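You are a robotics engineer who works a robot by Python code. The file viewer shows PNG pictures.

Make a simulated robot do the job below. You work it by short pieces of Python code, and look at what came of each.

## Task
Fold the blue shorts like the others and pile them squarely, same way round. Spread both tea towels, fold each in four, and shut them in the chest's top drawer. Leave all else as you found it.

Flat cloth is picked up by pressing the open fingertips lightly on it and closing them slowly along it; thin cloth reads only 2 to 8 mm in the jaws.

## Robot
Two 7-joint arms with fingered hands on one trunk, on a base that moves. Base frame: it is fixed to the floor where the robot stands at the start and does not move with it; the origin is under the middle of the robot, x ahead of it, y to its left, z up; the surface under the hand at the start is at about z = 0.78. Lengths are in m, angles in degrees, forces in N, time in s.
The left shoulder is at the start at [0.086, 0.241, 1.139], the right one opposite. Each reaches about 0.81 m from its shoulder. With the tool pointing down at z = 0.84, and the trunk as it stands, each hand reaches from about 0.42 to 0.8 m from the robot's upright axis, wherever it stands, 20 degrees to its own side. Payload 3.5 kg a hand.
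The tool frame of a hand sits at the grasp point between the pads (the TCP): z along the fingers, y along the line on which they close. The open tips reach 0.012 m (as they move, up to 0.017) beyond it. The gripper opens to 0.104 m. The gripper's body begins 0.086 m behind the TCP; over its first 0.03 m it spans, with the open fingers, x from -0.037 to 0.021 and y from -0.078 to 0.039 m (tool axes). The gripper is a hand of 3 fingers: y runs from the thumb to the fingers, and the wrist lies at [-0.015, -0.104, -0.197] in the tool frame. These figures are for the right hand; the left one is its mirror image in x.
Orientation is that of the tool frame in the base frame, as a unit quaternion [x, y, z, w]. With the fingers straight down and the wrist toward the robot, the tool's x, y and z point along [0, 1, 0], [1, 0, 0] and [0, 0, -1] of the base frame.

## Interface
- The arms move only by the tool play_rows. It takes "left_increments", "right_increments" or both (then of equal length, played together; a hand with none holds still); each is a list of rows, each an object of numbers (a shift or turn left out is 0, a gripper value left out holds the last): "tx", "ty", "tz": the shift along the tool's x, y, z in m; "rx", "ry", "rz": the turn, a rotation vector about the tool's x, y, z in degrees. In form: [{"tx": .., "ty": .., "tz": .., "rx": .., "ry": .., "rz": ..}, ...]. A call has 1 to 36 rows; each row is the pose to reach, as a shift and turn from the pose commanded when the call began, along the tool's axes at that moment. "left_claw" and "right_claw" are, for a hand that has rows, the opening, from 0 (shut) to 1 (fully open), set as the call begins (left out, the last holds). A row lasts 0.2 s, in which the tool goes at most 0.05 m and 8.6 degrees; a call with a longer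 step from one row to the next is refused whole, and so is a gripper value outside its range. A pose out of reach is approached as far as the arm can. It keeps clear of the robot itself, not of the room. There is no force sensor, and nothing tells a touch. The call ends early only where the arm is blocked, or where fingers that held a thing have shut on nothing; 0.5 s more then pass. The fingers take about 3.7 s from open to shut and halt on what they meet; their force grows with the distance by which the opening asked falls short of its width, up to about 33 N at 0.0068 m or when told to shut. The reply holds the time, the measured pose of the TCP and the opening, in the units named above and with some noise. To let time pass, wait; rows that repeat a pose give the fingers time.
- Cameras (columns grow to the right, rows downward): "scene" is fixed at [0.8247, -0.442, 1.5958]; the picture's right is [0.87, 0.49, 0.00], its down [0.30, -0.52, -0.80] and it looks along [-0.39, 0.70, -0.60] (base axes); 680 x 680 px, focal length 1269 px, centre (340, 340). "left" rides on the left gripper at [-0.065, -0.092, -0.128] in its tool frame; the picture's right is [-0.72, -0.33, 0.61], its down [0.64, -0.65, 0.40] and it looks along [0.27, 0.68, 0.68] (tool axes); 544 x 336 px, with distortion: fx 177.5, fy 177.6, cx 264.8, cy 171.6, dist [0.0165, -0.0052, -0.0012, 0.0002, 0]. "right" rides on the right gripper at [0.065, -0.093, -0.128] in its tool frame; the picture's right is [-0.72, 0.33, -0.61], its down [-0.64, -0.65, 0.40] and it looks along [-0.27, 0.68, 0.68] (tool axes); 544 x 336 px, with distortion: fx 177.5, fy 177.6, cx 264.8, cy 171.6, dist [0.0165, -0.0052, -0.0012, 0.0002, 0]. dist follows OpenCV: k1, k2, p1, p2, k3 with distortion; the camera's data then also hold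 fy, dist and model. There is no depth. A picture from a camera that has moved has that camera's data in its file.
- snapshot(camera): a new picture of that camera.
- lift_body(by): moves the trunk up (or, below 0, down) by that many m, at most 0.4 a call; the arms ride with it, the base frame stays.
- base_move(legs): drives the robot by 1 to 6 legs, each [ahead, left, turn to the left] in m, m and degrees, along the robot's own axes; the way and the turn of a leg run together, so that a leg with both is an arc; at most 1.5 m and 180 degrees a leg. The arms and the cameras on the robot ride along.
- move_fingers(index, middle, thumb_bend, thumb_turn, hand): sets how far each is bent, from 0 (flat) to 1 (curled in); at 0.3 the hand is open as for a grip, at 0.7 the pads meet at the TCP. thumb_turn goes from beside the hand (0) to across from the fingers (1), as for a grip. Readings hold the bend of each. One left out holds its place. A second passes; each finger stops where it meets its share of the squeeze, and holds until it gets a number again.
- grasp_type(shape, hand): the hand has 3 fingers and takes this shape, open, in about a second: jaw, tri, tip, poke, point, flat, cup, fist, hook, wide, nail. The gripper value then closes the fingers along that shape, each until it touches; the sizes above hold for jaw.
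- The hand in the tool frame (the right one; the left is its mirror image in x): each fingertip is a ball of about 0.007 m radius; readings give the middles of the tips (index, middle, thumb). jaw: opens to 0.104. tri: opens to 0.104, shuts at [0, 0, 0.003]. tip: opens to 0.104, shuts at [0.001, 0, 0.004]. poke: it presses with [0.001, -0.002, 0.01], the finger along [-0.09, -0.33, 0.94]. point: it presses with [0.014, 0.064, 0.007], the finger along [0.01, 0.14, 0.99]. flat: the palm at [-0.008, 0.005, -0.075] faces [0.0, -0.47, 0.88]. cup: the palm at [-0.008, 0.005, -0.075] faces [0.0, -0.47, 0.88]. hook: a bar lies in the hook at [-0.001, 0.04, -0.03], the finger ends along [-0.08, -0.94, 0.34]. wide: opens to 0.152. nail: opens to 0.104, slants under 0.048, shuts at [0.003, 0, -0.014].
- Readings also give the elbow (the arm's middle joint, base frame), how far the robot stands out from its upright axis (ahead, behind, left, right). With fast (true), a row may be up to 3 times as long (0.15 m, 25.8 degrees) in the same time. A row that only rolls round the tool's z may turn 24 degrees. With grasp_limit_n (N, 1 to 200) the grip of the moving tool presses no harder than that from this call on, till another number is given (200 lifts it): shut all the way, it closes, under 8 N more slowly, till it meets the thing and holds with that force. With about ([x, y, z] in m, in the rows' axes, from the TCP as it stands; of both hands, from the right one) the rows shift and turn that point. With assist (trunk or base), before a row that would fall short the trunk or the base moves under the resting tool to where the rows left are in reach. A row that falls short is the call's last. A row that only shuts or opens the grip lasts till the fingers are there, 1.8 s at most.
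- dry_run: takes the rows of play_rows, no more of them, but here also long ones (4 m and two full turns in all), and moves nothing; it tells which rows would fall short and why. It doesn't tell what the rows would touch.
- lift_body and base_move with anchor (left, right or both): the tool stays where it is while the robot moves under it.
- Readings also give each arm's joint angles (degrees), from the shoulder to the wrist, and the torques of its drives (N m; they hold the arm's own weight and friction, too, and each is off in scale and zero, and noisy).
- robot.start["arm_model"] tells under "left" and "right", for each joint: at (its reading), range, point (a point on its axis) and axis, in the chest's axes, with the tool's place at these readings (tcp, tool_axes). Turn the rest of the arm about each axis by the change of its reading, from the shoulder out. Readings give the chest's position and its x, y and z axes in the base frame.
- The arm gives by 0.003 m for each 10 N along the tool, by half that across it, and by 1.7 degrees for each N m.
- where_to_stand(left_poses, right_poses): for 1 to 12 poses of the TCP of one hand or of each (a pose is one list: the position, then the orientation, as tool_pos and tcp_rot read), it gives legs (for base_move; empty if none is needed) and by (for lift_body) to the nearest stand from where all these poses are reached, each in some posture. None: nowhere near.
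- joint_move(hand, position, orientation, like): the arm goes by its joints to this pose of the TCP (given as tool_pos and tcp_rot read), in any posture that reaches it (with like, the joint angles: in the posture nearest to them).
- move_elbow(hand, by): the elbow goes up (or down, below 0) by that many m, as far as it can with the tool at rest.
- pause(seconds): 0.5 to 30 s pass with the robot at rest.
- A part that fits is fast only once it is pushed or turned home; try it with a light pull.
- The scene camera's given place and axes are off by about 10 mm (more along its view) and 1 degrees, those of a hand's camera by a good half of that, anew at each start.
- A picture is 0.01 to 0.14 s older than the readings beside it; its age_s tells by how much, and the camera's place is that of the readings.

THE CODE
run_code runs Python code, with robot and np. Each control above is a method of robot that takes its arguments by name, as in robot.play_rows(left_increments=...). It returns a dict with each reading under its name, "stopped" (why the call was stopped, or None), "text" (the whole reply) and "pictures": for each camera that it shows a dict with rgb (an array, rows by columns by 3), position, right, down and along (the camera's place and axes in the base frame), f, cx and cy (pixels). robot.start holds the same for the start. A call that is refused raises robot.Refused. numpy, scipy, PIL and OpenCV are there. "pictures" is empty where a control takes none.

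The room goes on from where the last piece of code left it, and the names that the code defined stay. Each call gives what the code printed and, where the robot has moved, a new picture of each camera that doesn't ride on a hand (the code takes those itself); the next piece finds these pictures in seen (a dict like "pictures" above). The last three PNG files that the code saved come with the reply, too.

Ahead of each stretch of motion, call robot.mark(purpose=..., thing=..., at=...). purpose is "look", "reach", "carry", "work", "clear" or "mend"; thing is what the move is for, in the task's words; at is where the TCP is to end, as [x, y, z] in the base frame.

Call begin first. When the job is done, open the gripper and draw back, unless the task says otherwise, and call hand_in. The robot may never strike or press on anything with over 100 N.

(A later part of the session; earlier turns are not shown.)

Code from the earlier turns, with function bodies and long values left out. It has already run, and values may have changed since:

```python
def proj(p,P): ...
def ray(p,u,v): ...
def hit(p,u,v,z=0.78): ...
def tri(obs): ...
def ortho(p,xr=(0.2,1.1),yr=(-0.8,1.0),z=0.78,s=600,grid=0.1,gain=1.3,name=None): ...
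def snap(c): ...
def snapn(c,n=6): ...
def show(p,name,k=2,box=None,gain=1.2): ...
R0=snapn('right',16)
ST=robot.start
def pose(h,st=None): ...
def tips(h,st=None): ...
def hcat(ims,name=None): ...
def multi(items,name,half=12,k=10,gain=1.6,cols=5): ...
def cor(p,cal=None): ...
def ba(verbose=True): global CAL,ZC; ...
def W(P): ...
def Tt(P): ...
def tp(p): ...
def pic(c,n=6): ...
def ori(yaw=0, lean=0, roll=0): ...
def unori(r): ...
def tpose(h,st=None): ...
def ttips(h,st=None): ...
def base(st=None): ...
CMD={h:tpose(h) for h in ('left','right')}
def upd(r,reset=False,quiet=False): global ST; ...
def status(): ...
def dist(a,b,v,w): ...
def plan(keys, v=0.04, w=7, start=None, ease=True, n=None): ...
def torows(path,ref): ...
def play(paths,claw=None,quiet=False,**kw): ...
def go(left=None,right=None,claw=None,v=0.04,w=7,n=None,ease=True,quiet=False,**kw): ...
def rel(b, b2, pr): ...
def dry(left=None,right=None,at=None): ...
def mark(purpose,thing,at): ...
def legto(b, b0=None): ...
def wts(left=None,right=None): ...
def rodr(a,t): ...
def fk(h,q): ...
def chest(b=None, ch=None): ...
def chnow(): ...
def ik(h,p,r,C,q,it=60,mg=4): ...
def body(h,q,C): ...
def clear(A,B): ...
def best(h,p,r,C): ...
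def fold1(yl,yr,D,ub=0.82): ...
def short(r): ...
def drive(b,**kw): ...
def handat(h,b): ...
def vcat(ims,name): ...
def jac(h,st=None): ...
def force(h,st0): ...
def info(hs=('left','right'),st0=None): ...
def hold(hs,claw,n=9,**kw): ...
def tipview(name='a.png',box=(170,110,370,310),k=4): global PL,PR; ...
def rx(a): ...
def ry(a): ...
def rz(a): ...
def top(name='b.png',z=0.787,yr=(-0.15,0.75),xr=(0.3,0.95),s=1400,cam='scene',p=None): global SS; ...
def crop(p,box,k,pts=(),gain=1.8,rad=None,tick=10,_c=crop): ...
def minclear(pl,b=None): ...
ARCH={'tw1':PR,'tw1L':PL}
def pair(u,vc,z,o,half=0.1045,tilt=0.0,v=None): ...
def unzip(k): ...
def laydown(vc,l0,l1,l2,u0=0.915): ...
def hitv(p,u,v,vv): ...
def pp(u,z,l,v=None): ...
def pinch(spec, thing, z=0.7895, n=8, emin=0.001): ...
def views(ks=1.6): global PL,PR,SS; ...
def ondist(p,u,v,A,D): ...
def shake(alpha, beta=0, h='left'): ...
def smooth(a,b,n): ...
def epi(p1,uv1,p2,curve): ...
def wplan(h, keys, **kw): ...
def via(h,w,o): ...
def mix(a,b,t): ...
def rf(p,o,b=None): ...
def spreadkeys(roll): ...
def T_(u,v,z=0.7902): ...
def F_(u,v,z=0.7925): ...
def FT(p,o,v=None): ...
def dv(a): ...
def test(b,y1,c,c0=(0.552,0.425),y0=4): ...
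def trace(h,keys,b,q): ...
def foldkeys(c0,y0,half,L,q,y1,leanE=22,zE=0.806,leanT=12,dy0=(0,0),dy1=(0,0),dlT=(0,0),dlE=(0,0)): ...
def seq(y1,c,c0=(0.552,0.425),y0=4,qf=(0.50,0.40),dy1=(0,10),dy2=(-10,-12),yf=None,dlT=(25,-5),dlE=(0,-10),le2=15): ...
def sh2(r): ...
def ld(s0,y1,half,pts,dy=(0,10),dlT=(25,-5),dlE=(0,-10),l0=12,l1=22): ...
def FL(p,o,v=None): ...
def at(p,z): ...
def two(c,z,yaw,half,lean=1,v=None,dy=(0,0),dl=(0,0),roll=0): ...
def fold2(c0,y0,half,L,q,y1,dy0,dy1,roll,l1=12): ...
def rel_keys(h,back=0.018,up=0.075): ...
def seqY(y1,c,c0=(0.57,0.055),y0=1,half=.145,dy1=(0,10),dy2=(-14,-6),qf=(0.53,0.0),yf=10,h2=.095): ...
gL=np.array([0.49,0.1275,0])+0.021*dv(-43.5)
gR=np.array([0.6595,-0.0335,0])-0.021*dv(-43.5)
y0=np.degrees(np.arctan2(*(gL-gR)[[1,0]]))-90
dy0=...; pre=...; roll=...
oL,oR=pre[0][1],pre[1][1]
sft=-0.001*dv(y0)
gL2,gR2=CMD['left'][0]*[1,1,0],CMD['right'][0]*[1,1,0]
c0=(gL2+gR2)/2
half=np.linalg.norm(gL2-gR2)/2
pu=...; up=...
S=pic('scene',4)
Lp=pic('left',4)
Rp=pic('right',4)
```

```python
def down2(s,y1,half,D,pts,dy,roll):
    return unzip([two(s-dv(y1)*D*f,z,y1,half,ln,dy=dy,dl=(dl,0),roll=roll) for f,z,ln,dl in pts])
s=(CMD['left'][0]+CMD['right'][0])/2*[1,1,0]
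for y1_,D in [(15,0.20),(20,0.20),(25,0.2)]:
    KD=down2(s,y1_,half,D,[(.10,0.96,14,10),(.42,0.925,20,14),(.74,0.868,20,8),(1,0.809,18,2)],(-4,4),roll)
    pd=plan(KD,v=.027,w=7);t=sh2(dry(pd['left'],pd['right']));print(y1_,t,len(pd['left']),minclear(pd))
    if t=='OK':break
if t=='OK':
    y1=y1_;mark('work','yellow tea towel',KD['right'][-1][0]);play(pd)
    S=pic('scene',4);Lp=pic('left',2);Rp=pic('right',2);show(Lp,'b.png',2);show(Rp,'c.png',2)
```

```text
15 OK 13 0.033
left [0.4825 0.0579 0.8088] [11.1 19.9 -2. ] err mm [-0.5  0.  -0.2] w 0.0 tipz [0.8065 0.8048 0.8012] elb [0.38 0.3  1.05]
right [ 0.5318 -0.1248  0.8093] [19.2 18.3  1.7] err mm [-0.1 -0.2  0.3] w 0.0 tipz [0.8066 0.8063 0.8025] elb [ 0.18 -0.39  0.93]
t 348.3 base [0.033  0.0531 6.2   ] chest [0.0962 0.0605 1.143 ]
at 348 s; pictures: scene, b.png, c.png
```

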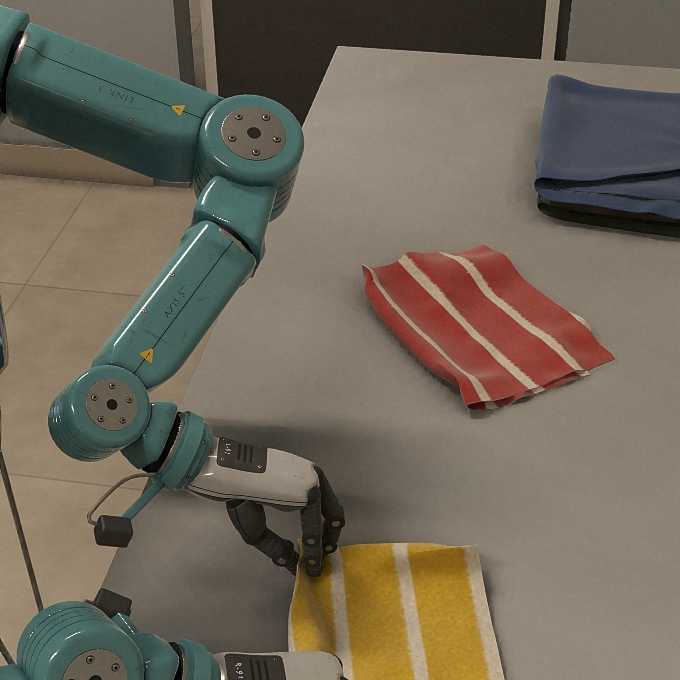

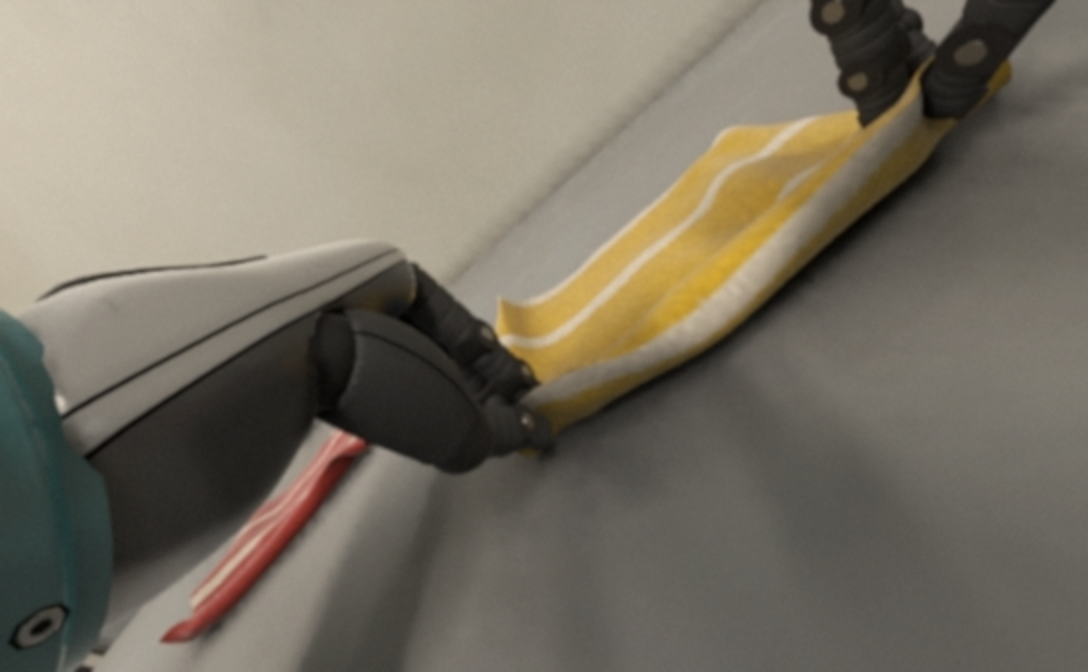

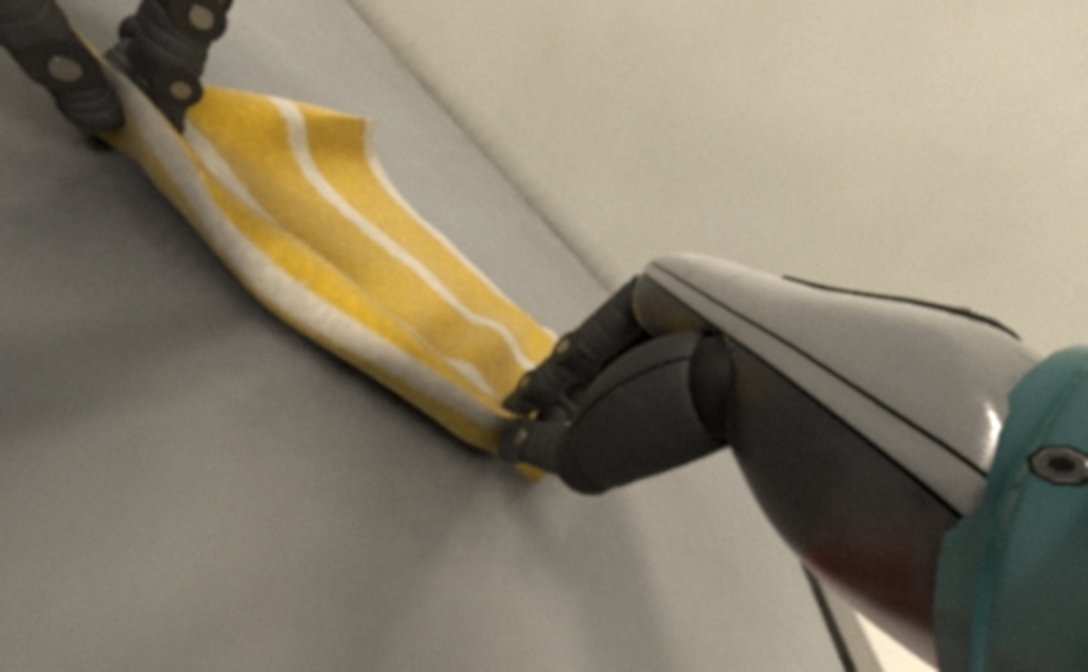

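```python
d1=dv(y1);K={h:rel_keys(h,up=0.09) for h in ('left','right')}
pl=plan(K,ease=False);t=sh2(dry(pl['left'],pl['right']));print(t,len(pl['left']),minclear(pl))
if t=='OK':
    mark('clear','yellow tea towel',K['right'][-1][0]);play(pl,claw={'left':.42,'right':.42})
    S=pic('scene',6);Lp=pic('left',4);Rp=pic('right',4)
    hcat([top(None,p=p,yr=(-0.22,0.2),xr=(0.38,0.8),s=1200,z=0.79) for p in (S,Lp,Rp)],'a.png');show(Lp,'b.png',2);show(Rp,'c.png',2)
```

```text
OK 9 0.033
left [0.4559 0.0513 0.899 ] [10.8 10.  -2.1] err mm [-0.   0.8  0. ] w 0.0432 tipz [0.9002 0.8993 0.8909] elb [0.39 0.32 1.09]
right [ 0.5058 -0.1308  0.8989] [18.8  8.1  2.1] err mm [ 0.9  1.  -0.1] w 0.0447 tipz [0.8999 0.8989 0.8913] elb [ 0.24 -0.39  0.95]
t 351.2 base [0.033  0.0531 6.2   ] chest [0.0965 0.0606 1.1423]
at 351 s; pictures: scene, a.png, b.png, c.png
```

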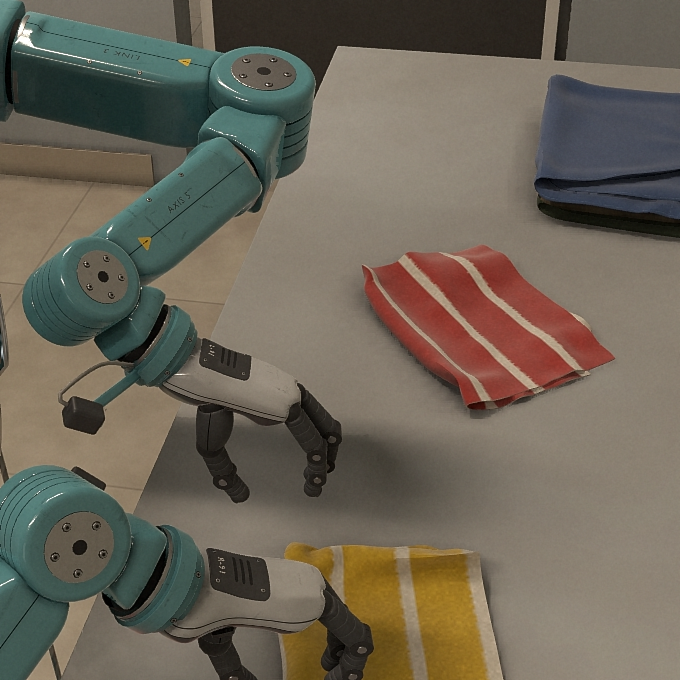

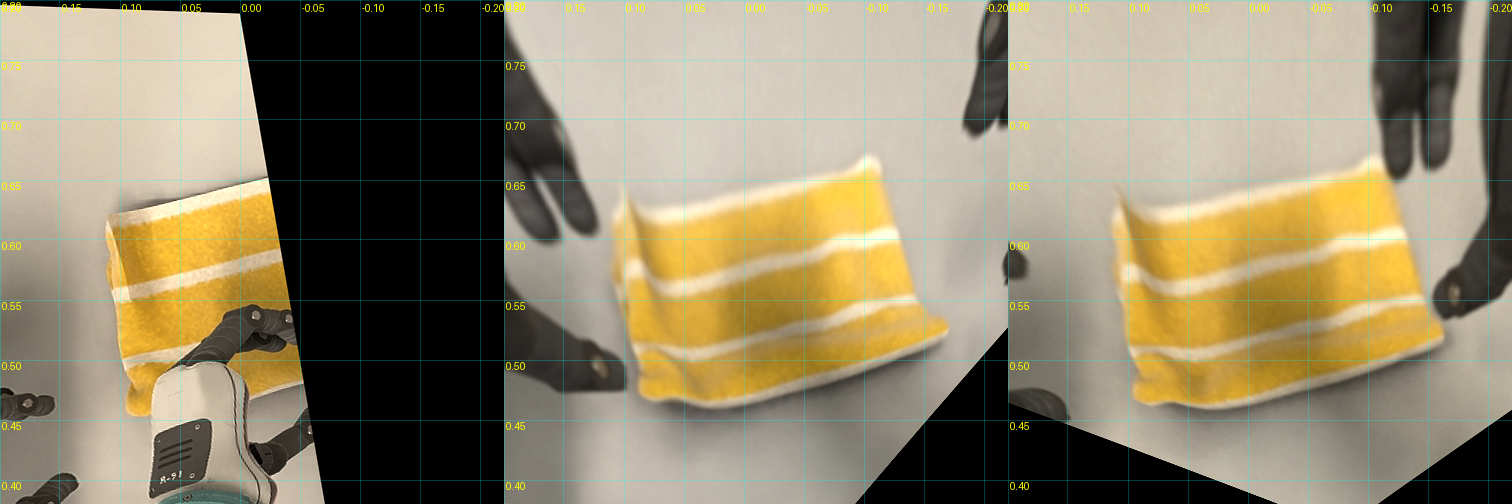

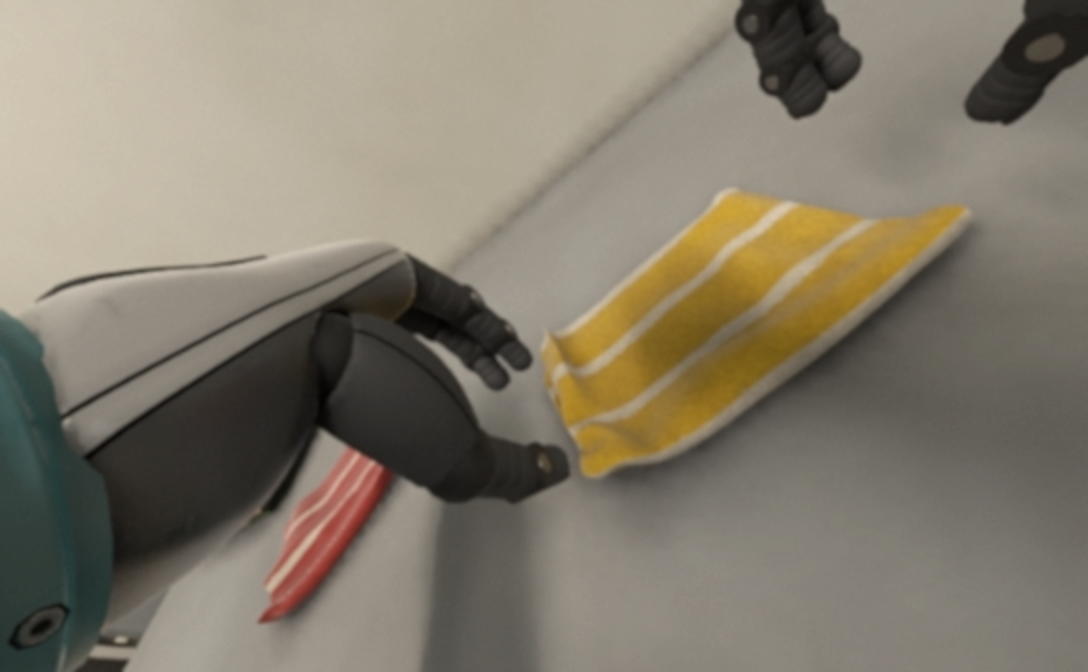

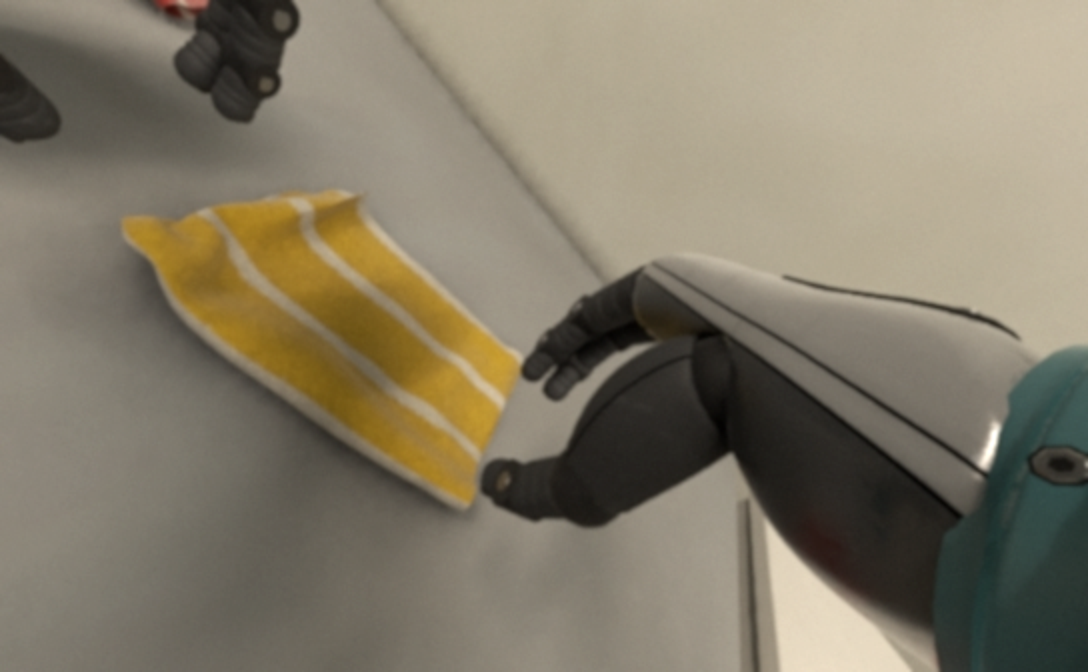

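```python
A,B,C4=tp(R0),tp(ARCH['r1R']),tp(ARCH['chest4'])
crop(ARCH['chest4'],(370,260,470,336),9,gain=1.4).save('a.png')
H=np.array([0.432,-0.755,0.668])
for h,b in [('right',(-0.2,-0.56,0)),('right',(-0.15,-0.53,0)),('right',(-0.17,-0.62,0)),('left',(-0.2,-0.93,0)),('left',(-0.15,-0.72,-25))]:
    for ln in (50,65):
        o=ori(0,ln);zt=o.apply([0,0,1])
        k=[(H+[-0.06,0,0.12],ori(0,ln-15)),(H-0.05*zt,o),(H+0.008*zt,o)]+[(H+0.008*zt-[d,0,0],o) for d in (0.1,0.2,0.28,0.33)]
        print(h,b,ln,sh2(dry(**{h:k},at=b)))
```

```text
right (-0.2, -0.56, 0) 50 r row 1, 2, 3, 4, 5, 6, 7 (row 1: joint 5 at its end (1 is at the shoulder); short by 0.109 m and 19.0 degrees
right (-0.2, -0.56, 0) 65 r row 1, 2, 3, 4, 5, 6, 7 (row 1: joint 5 at its end (1 is at the shoulder); short by 0.122 m and 31.0 degrees
right (-0.15, -0.53, 0) 50 r row 1, 2, 3, 4, 5, 6, 7 (row 1: joint 5 at its end (1 is at the shoulder); short by 0.083 m and 19.0 degrees
right (-0.15, -0.53, 0) 65 r row 1, 2, 3, 4, 5, 6, 7 (row 1: joint 5 at its end (1 is at the shoulder); short by 0.094 m and 31.0 degrees
right (-0.17, -0.62, 0) 50 r row 1, 2, 3, 4, 5, 6, 7 (row 1: joint 5 at its end (1 is at the shoulder); short by 0.123 m and 21.0 degrees
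right (-0.17, -0.62, 0) 65 r row 1, 2, 3, 4, 5, 6, 7 (row 1: joint 5 at its end (1 is at the shoulder); short by 0.133 m and 33.0 degrees
left (-0.2, -0.93, 0) 50 OK
left (-0.2, -0.93, 0) 65 l row 3 (row 3: the arm is stretched; short by 0.009 m and 0.0 degrees
left (-0.15, -0.72, -25) 50 l row 6, 7 (row 6: the arm would meet the robot's body; short by 0.039 m and 0.0 degrees; no clear posture reac
left (-0.15, -0.72, -25) 65 l row 1, 2, 3, 4, 5, 6, 7 (row 1: joint 3, 6 at its end (1 is at the shoulder); short by 0.068 m and 11.0 degre
at 351 s; pictures: scene, a.png
```

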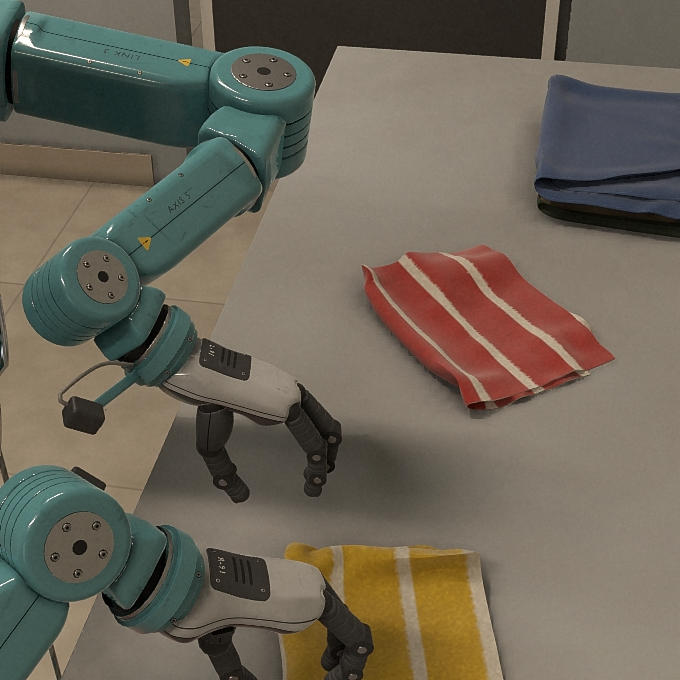

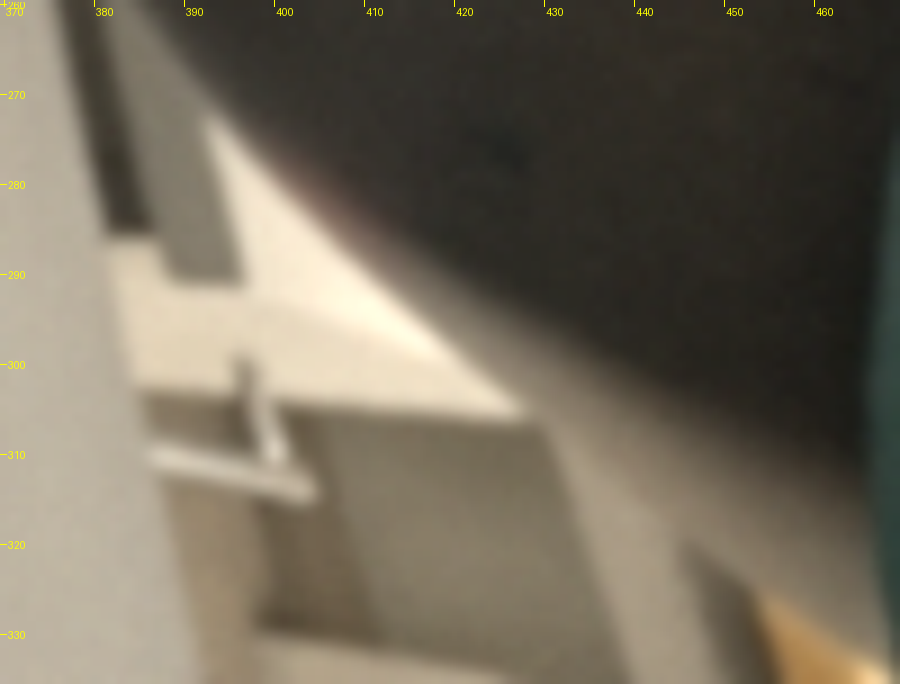

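```python
b=(-0.19,-0.92,0)
mark('reach',"chest's top drawer",handat('left',b));drive(b)
Lp=pic('left',6);Rp=pic('right',6);ARCH['d1L']=Lp;ARCH['d1R']=Rp;show(Lp,'a.png',2);show(Rp,'b.png',2)
```

```text
left [ 0.2296 -0.9635  0.899 ] [ 4.2 10.  -2.2] err mm [0. 0. 0.] w 0.0432 tipz [0.9002 0.8992 0.8909] elb [ 0.2  -0.69  1.09]
right [ 0.2576 -1.1505  0.8988] [12.1  8.1  2.1] err mm [0. 0. 0.] w 0.0447 tipz [0.8998 0.8988 0.8912] elb [-0.04 -1.38  0.95]
t 356.4 base [-0.193 -0.911 -0.9  ] chest [-0.1264 -0.9126  1.1423]
clock: 356.4
at 356 s; pictures: scene, a.png, b.png
```

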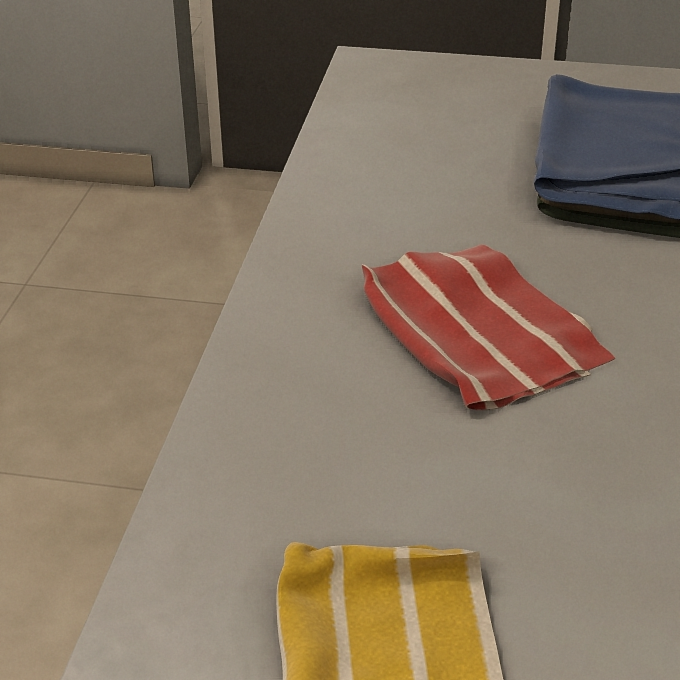

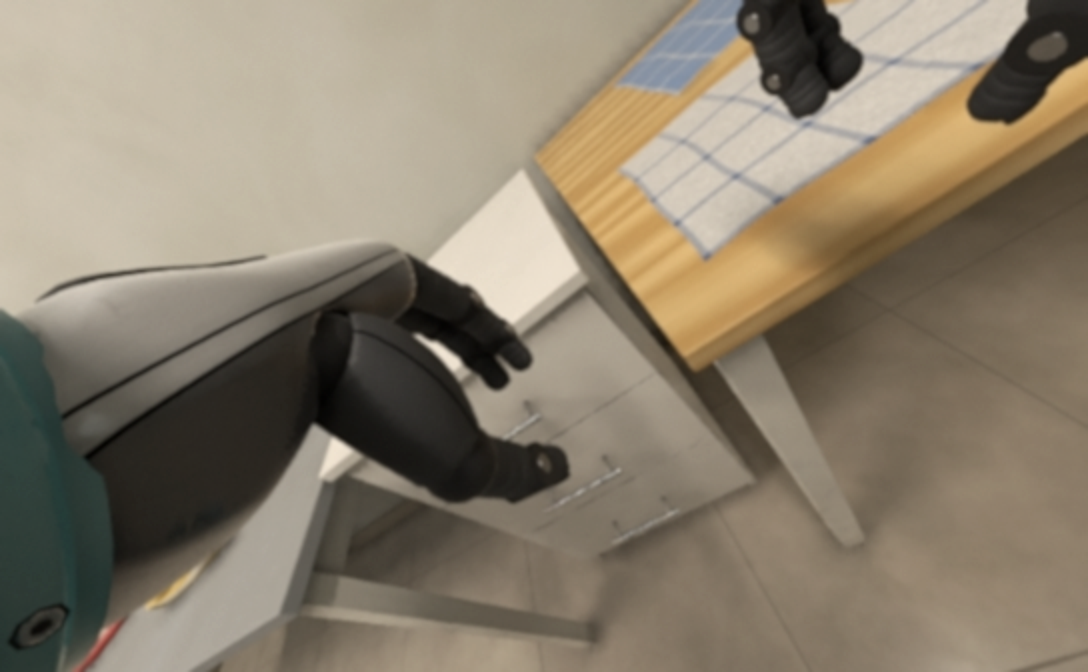

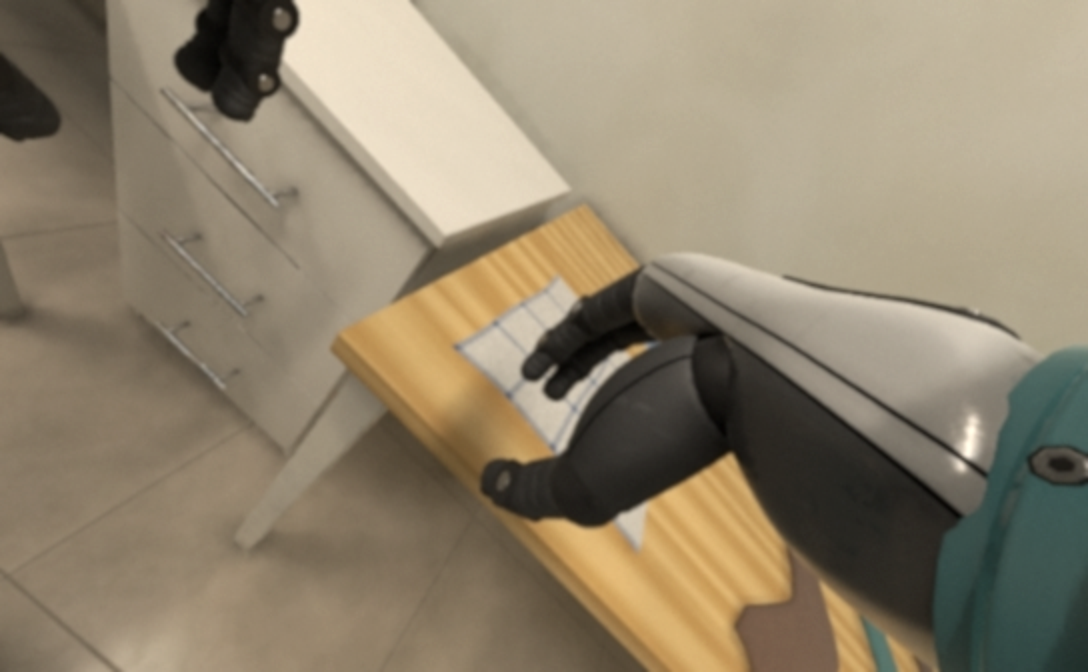

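```python
hcat([crop(Lp,(230,120,360,290),5,gain=1.6),crop(Rp,(60,20,240,190),5,gain=1.6)],'a.png')
```

```text
at 356 s; pictures: a.png
```

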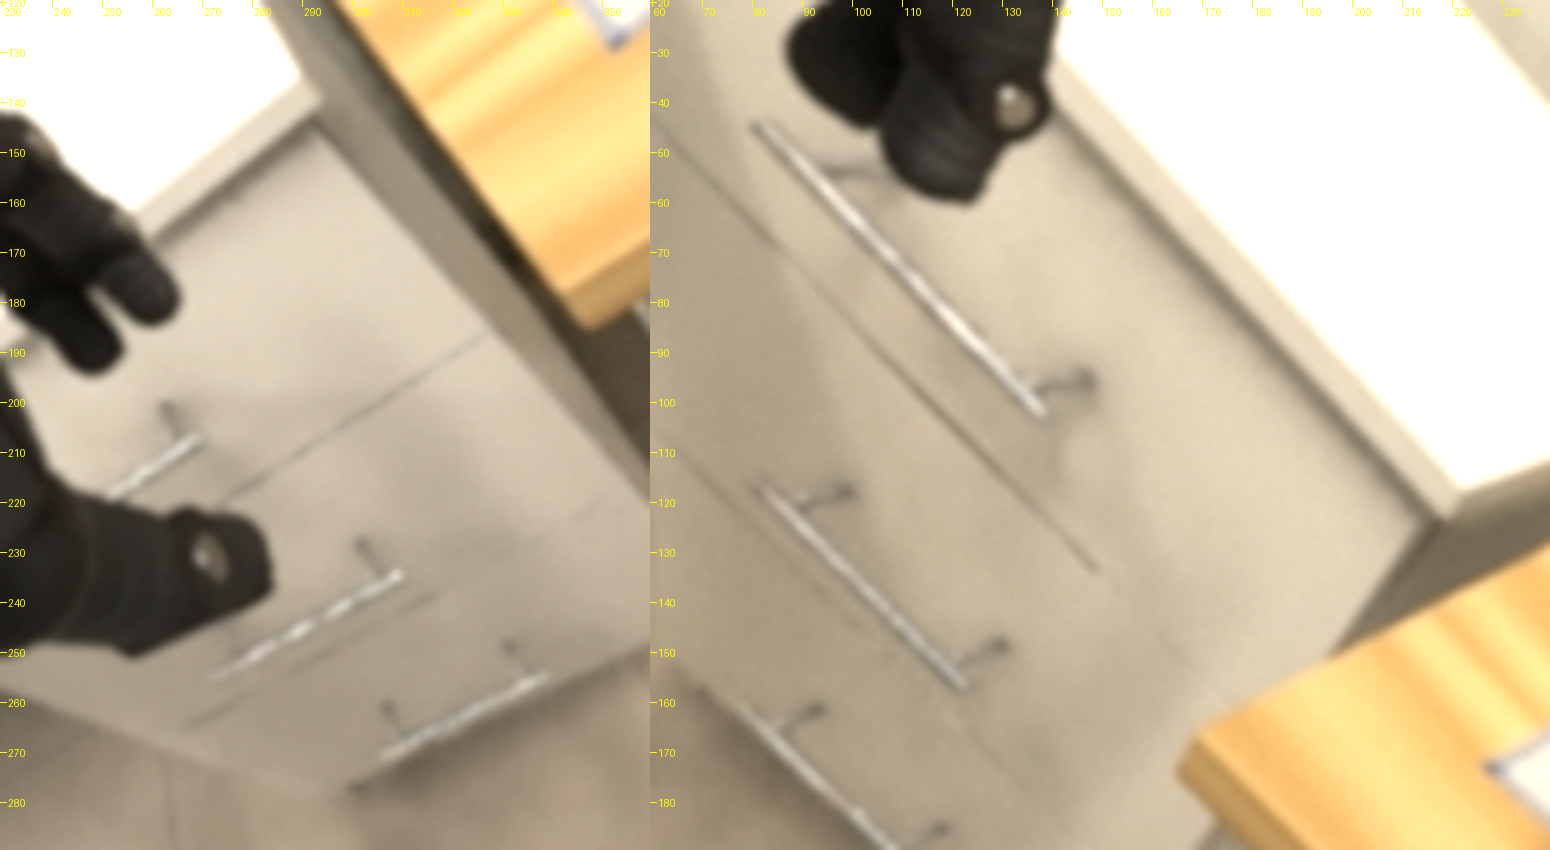

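```python
PL,PR=tp(Lp),tp(Rp);A,B=tp(R0),tp(ARCH['r1R'])
def hitu(p,x,y,u):
    d=ray(p,x,y);return p['position']+d*(u-p['position'][0])/d[0]
print('bar right end',tri([(PL,270,207),(PR,138.5,102.5)]),tri([(PL,270,207),(PR,138.5,102.5),(A,353,271),(B,352,333.5)]))
print('post root',tri([(PL,263,201.5),(PR,146,96)]))
print('top corner',tri([(PL,290,134.5),(PR,221.5,118)]),tri([(PL,294,139.5),(PR,219,123.5)]))
print('bar2 right',tri([(PL,310,234),(PR,123,157.5)]))
print('wood corner',tri([(PL,341.5,178),(PR,169,166)]))
print('bar left end',hitu(PR,80.5,44,0.432),'gap line',hitu(PL,326,186.5,0.467),hitu(PR,149,134,0.467),'front top',hitu(PL,292,145,0.467))
```

```text
bar right end (array([ 0.4235, -0.8423,  0.6829]), [array([-0.3, -0.3]), array([-0.3,  0.4])]) (array([ 0.4295, -0.836 ,  0.6735]), [array([-0.3,  0.7]), array([-0.7,  0.9]), array([ 0.1, -0.6]), array([ 0.4, -0.2])])
post root (array([ 0.4639, -0.8188,  0.6737]), [array([0.1, 0.1]), array([ 0.1, -0.1])])
top corner (array([ 0.4502, -1.0029,  0.802 ]), [array([0.2, 0.1]), array([ 0.1, -0.2])]) (array([ 0.4618, -1.0012,  0.7787]), [array([-0., -0.]), array([-0.,  0.])])
bar2 right (array([ 0.423 , -0.843 ,  0.4674]), [array([0., 0.]), array([ 0., -0.])])
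wood corner (array([ 0.3   , -1.0326,  0.7778]), [array([0.1, 0. ]), array([ 0. , -0.1])])
bar left end [ 0.432  -0.6647  0.6731] gap line [ 0.467  -0.982   0.5743] [ 0.467  -0.8573  0.5726] front top [ 0.467  -0.9891  0.7665]
at 356 s; pictures: none, as the robot has not moved
```

```python
H=np.array([0.429,-0.752,0.673]);oH=ori(0,52);zt=oH.apply([0,0,1])
Lk=[((0.29,-0.82,0.82),ori(1,32)),(H-0.055*zt,oH,.035)]
pl=plan({'left':Lk},v=.045);ext=[(H+0.008*zt-[d,0,0],oH) for d in (0,0.1,0.2,0.28,0.34)]
t=sh2(dry(pl['left']+ext));print(t,len(pl['left']))
if t=='OK':
    mark('reach',"chest's top drawer",H);play(pl,claw={'left':.42})
    Lp2=pic('left',6);Rp2=pic('right',6);show(Lp2,'a.png',2);crop(Rp2,(40,20,220,170),5,gain=1.6).save('b.png')
```

```text
OK 11
left [ 0.3859 -0.7525  0.7075] [ 0.  52.2 -0.1] err mm [ 0.2 -0.5  0.6] w 0.0432 tipz [0.7274 0.7275 0.6817] elb [ 0.12 -0.57  0.96]
right [ 0.2576 -1.151   0.8989] [12.   8.2  2. ] err mm [-0.1 -0.5  0.1] w 0.0447 tipz [0.8999 0.899  0.8912] elb [-0.04 -1.38  0.95]
t 359.1 base [-0.1931 -0.9113 -0.9   ] chest [-0.1262 -0.9131  1.1415]
at 359 s; pictures: scene, a.png, b.png
```

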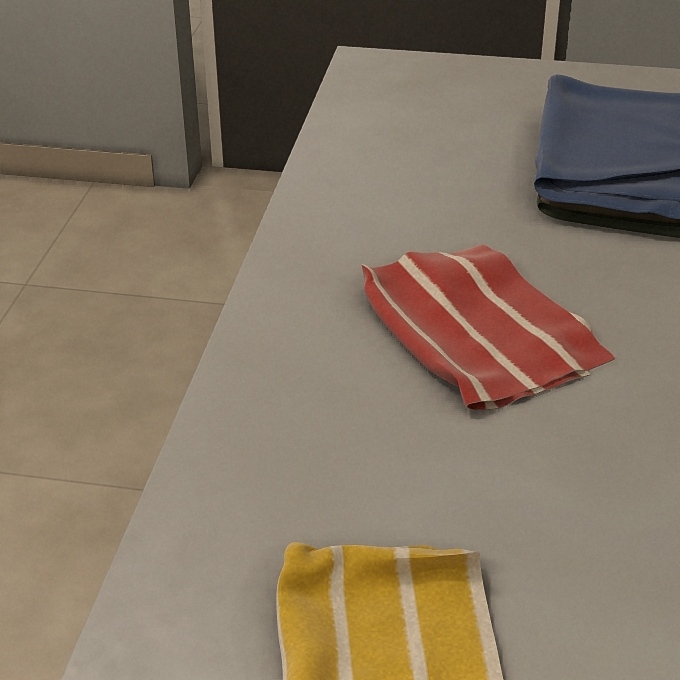

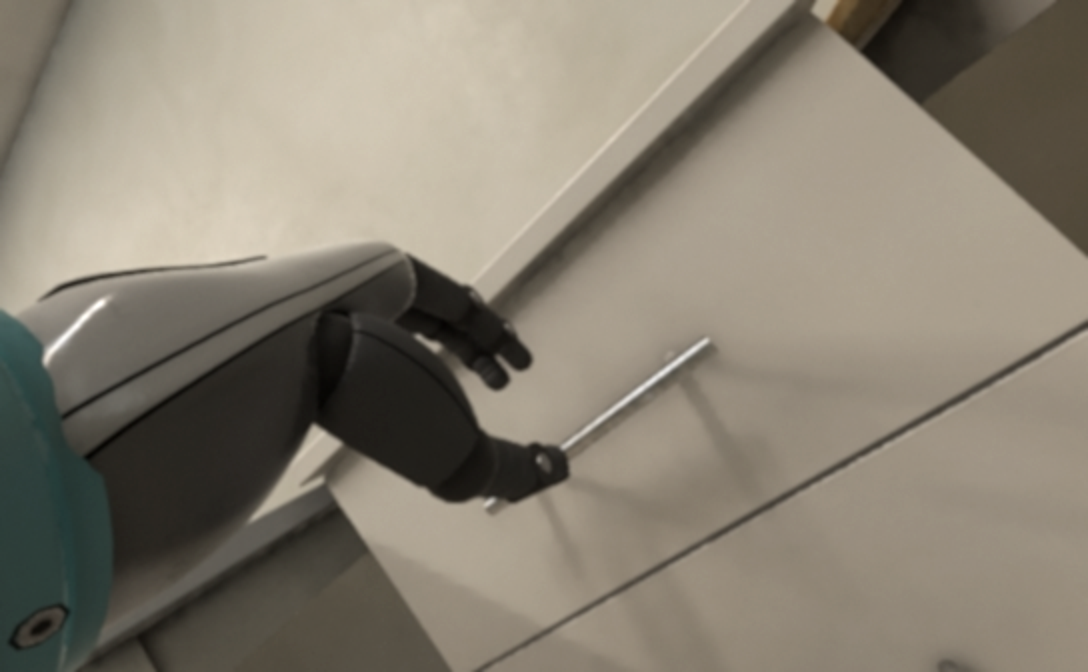

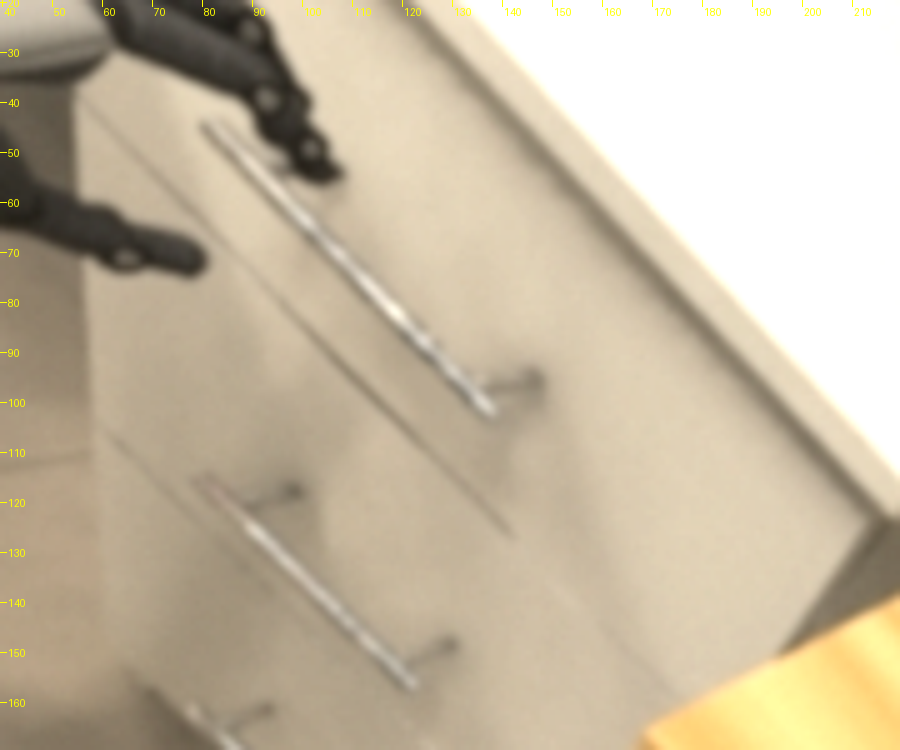

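```python
P2=tp(Lp2)
e1=tri([(P2,355.5,171.5),(PR,138.5,102.5),(PL,270,207)]);e2=tri([(P2,243.5,254),(PR,80.5,44)]);print(e1,e2)
print('gap right',tri([(P2,544,162),(PL,326,186.5)]),'front top right',tri([(P2,405,6),(PL,292,145)]))
print(ttips('left'))
```

```text
(array([ 0.4331, -0.8351,  0.6715]), [array([-1.4, -0.3]), array([0.4, 1. ]), array([-0.3,  0.1])]) (array([ 0.4327, -0.6657,  0.6723]), [array([-1.1,  0.1]), array([0.7, 0.7])])
gap right (array([ 0.4836, -0.9787,  0.5566]), [array([3.6, 0.3]), array([-0.6, -0.3])]) front top right (array([ 0.4678, -0.987 ,  0.7685]), [array([ 3.6, -1.4]), array([-1.3, -0.1])])
[[ 0.4064 -0.7584  0.7274]
 [ 0.407  -0.7418  0.7275]
 [ 0.3696 -0.7526  0.6817]]
at 359 s; pictures: none, as the robot has not moved
```

```python
H=np.array([0.4325,-0.750,0.672]);oH=ori(0,56);zt=oH.apply([0,0,1]);G=H+0.006*zt
Lk=[(H-0.025*zt,oH,.012),(G,oH,.01)];ext=[(G-[d,0,0],oH) for d in (0.1,0.2,0.28,0.34)]
t=sh2(dry(Lk+ext));print(t)
if t=='OK':
    mark('reach',"chest's top drawer",G);go(Lk,claw={'left':.3},quiet=True);info(['left'])
    mark('work',"chest's top drawer",G-[0.3,0,0]);hold(['left'],0,n=6);info(['left']);st0=dict(ST)
    go([(G-[0.05,0,0],oH,.01)],quiet=True);info(['left'],st0)
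    Lp2=pic('left',3);Rp2=pic('right',3);show(Lp2,'a.png',2);crop(Rp2,(20,10,240,190),4,gain=1.6).save('b.png')
```

```text
OK
  left cmdz 0.6686 err [ 0.2 -0.5  0.2] w 0.0293 tips [[22.5, 3.9], [22.6, 4.0], [-23.9, 2.6]] low [0.6782 0.6782 0.6406] F 
  left cmdz 0.6686 err [ 2.1 -0.6 -3.2] w 0.0003 tips [[5.7, 3.6], [4.9, 3.4], [-6.1, 2.6]] low [0.661  0.6605 0.6519] F 
  left cmdz 0.6686 err [ 2.8 -0.5 -3.3] w 0.0 tips [[5.7, 3.6], [4.9, 3.4], [-6.1, 2.6]] low [0.661  0.6604 0.6518] F [ 4.5 -1.2 -1.1]
at 366 s; pictures: scene, a.png, b.png
```

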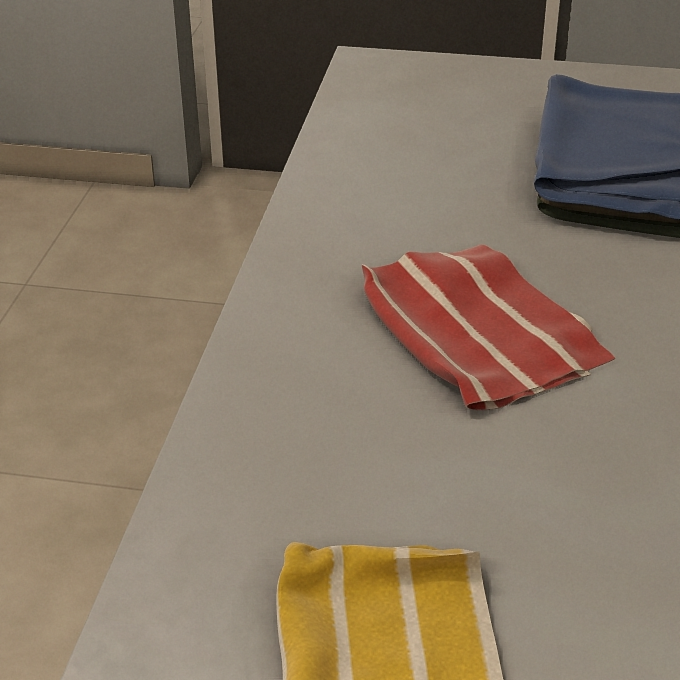

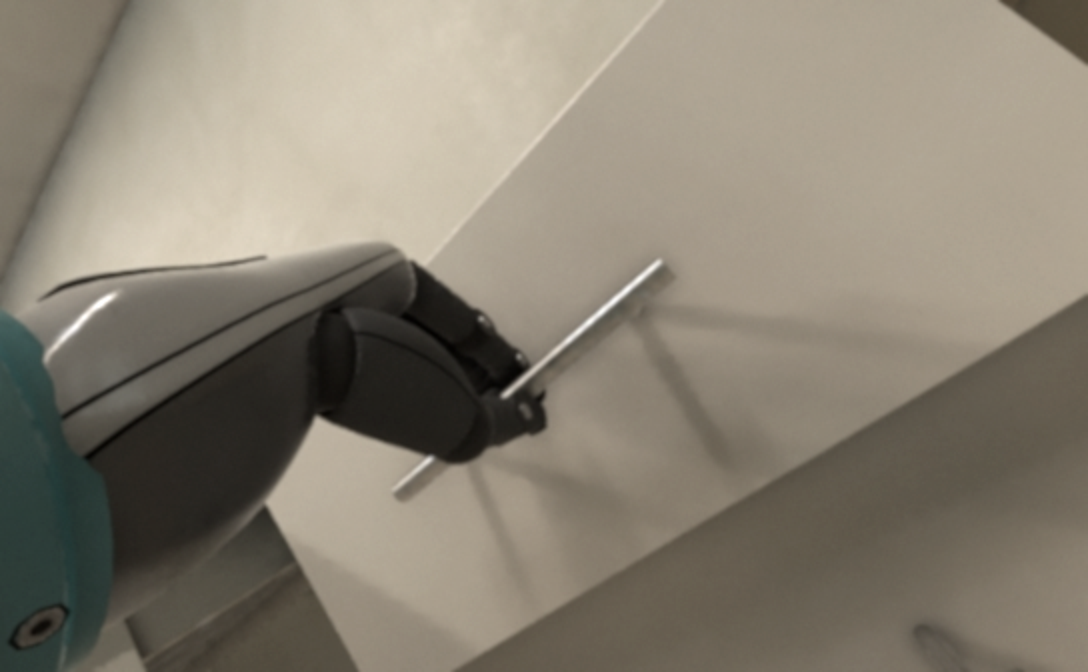

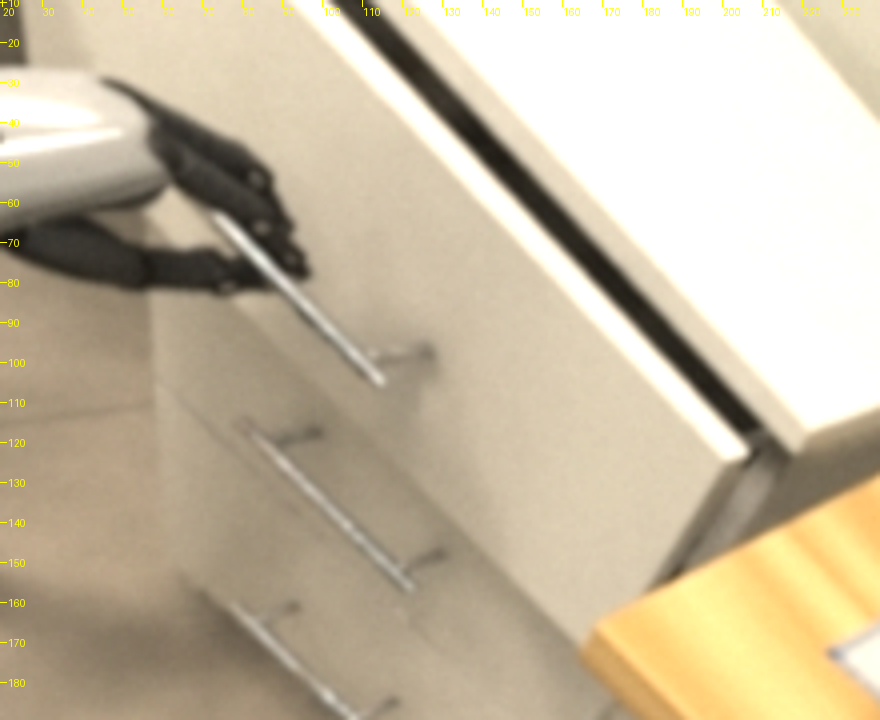

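```python
go([(G-[0.24,0,0.002],oH,.025)],quiet=True);info(['left'],st0)
Rp2=pic('right',4);show(Rp2,'b.png',2)
```

```text
left cmdz 0.6666 err [ 3.3 -0.2 -2.4] w 0.0 tips [[5.7, 3.6], [3.3, 1.5], [-5.2, 2.6]] low [0.6599 0.6591 0.6514] F [20.9 -4.2 -6.8]
at 368 s; pictures: scene, b.png
```

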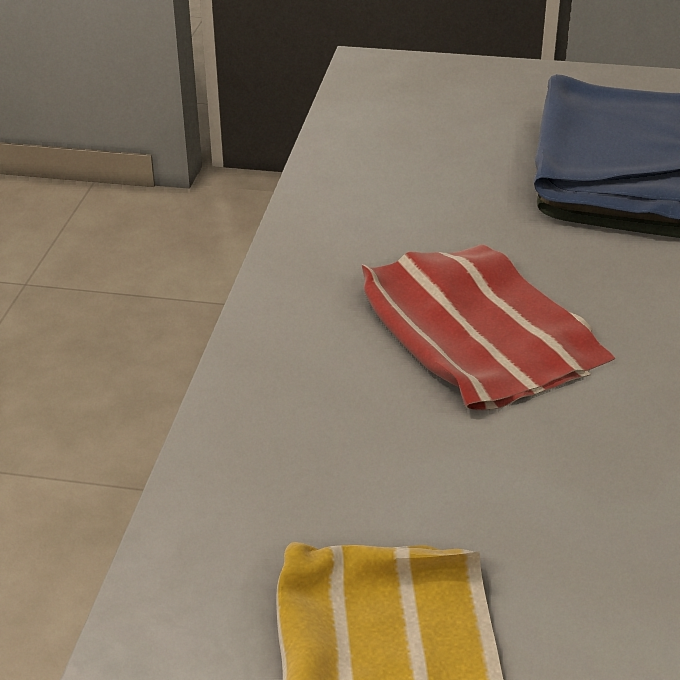

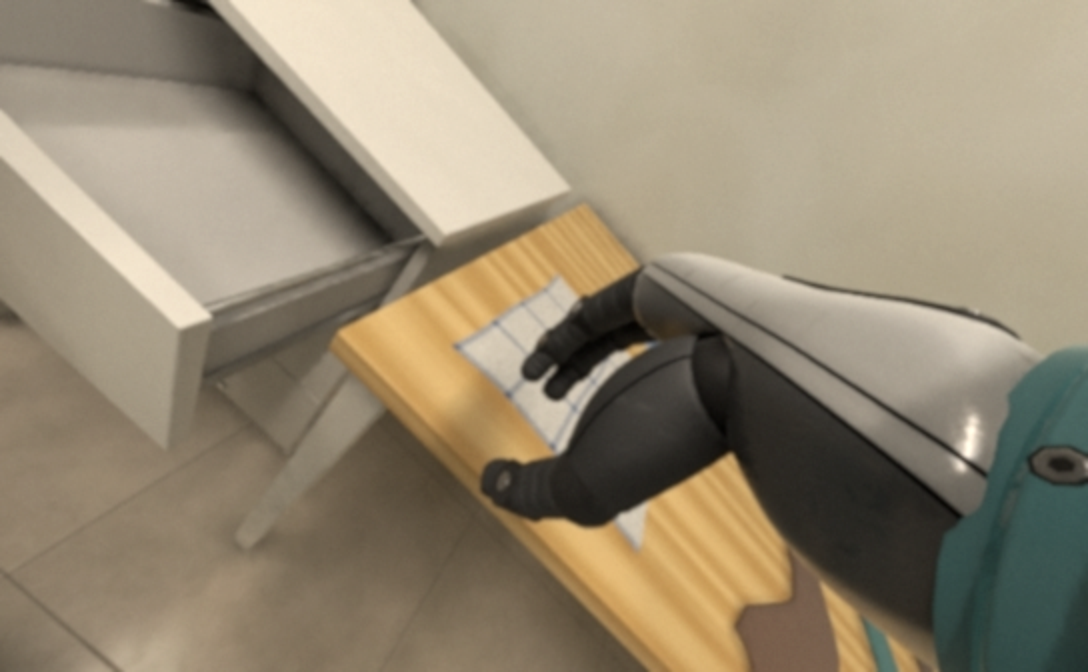

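```python
P=tp(Rp2)
for vv in (-0.535,-0.55):print('back-left floor corner',hitv(P,125,45,vv),'floor front',hitv(P,5,31.5,vv),'wall top',hitv(P,100,5,vv))
ARCH['d2R']=Rp2
D=0.24
for Dn in (0.28,0.30,0.32,0.335,0.35):
    t=sh2(dry([(G-[Dn,0,0.002],oH)]))
    if t!='OK':print(t);break
    ok=go([(G-[Dn,0,0.002],oH,.012)],quiet=True,ease=False);e=(tpose('left')[0]-CMD['left'][0])*1000;print(Dn,ok,e.round(1),ST['left_fingertips'][0]);D=Dn
    if not ok or e[0]>6:break
Rp2=pic('right',4);show(Rp2,'b.png',2);status()
```

```text
back-left floor corner [ 0.6412 -0.535   0.5855] floor front [ 0.3776 -0.535   0.5869] wall top [ 0.5586 -0.535   0.689 ]
back-left floor corner [ 0.6282 -0.55    0.5967] floor front [ 0.3714 -0.55    0.598 ] wall top [ 0.5478 -0.55    0.6975]
0.28 True [ 2.9 -0.  -2.4] [-0.0053, 0.0057, 0.0036]
0.3 True [ 3.3  0.2 -2.7] [-0.0053, 0.0057, 0.0036]
0.32 True [ 3.1  0.2 -2.8] [-0.0053, 0.0057, 0.0036]
0.335 True [ 3.3  0.3 -2.8] [-0.0053, 0.0057, 0.0036]
0.35 True [ 3.7  0.3 -2.8] [-0.0053, 0.0057, 0.0036]
left [ 0.0911 -0.7497  0.6638] [-0.  55.7  0.2] err mm [ 3.7  0.3 -2.8] w 0.0003 tipz [0.6665 0.6665 0.6601] elb [-0.09 -0.53  0.87]
right [ 0.2581 -1.1508  0.8985] [12.1  8.1  2.1] err mm [ 0.4 -0.3 -0.3] w 0.0447 tipz [0.8995 0.8985 0.8909] elb [-0.04 -1.38  0.95]
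t 372.3 base [-0.1931 -0.9113 -0.9   ] chest [-0.1255 -0.9129  1.1416]
at 372 s; pictures: scene, b.png
```

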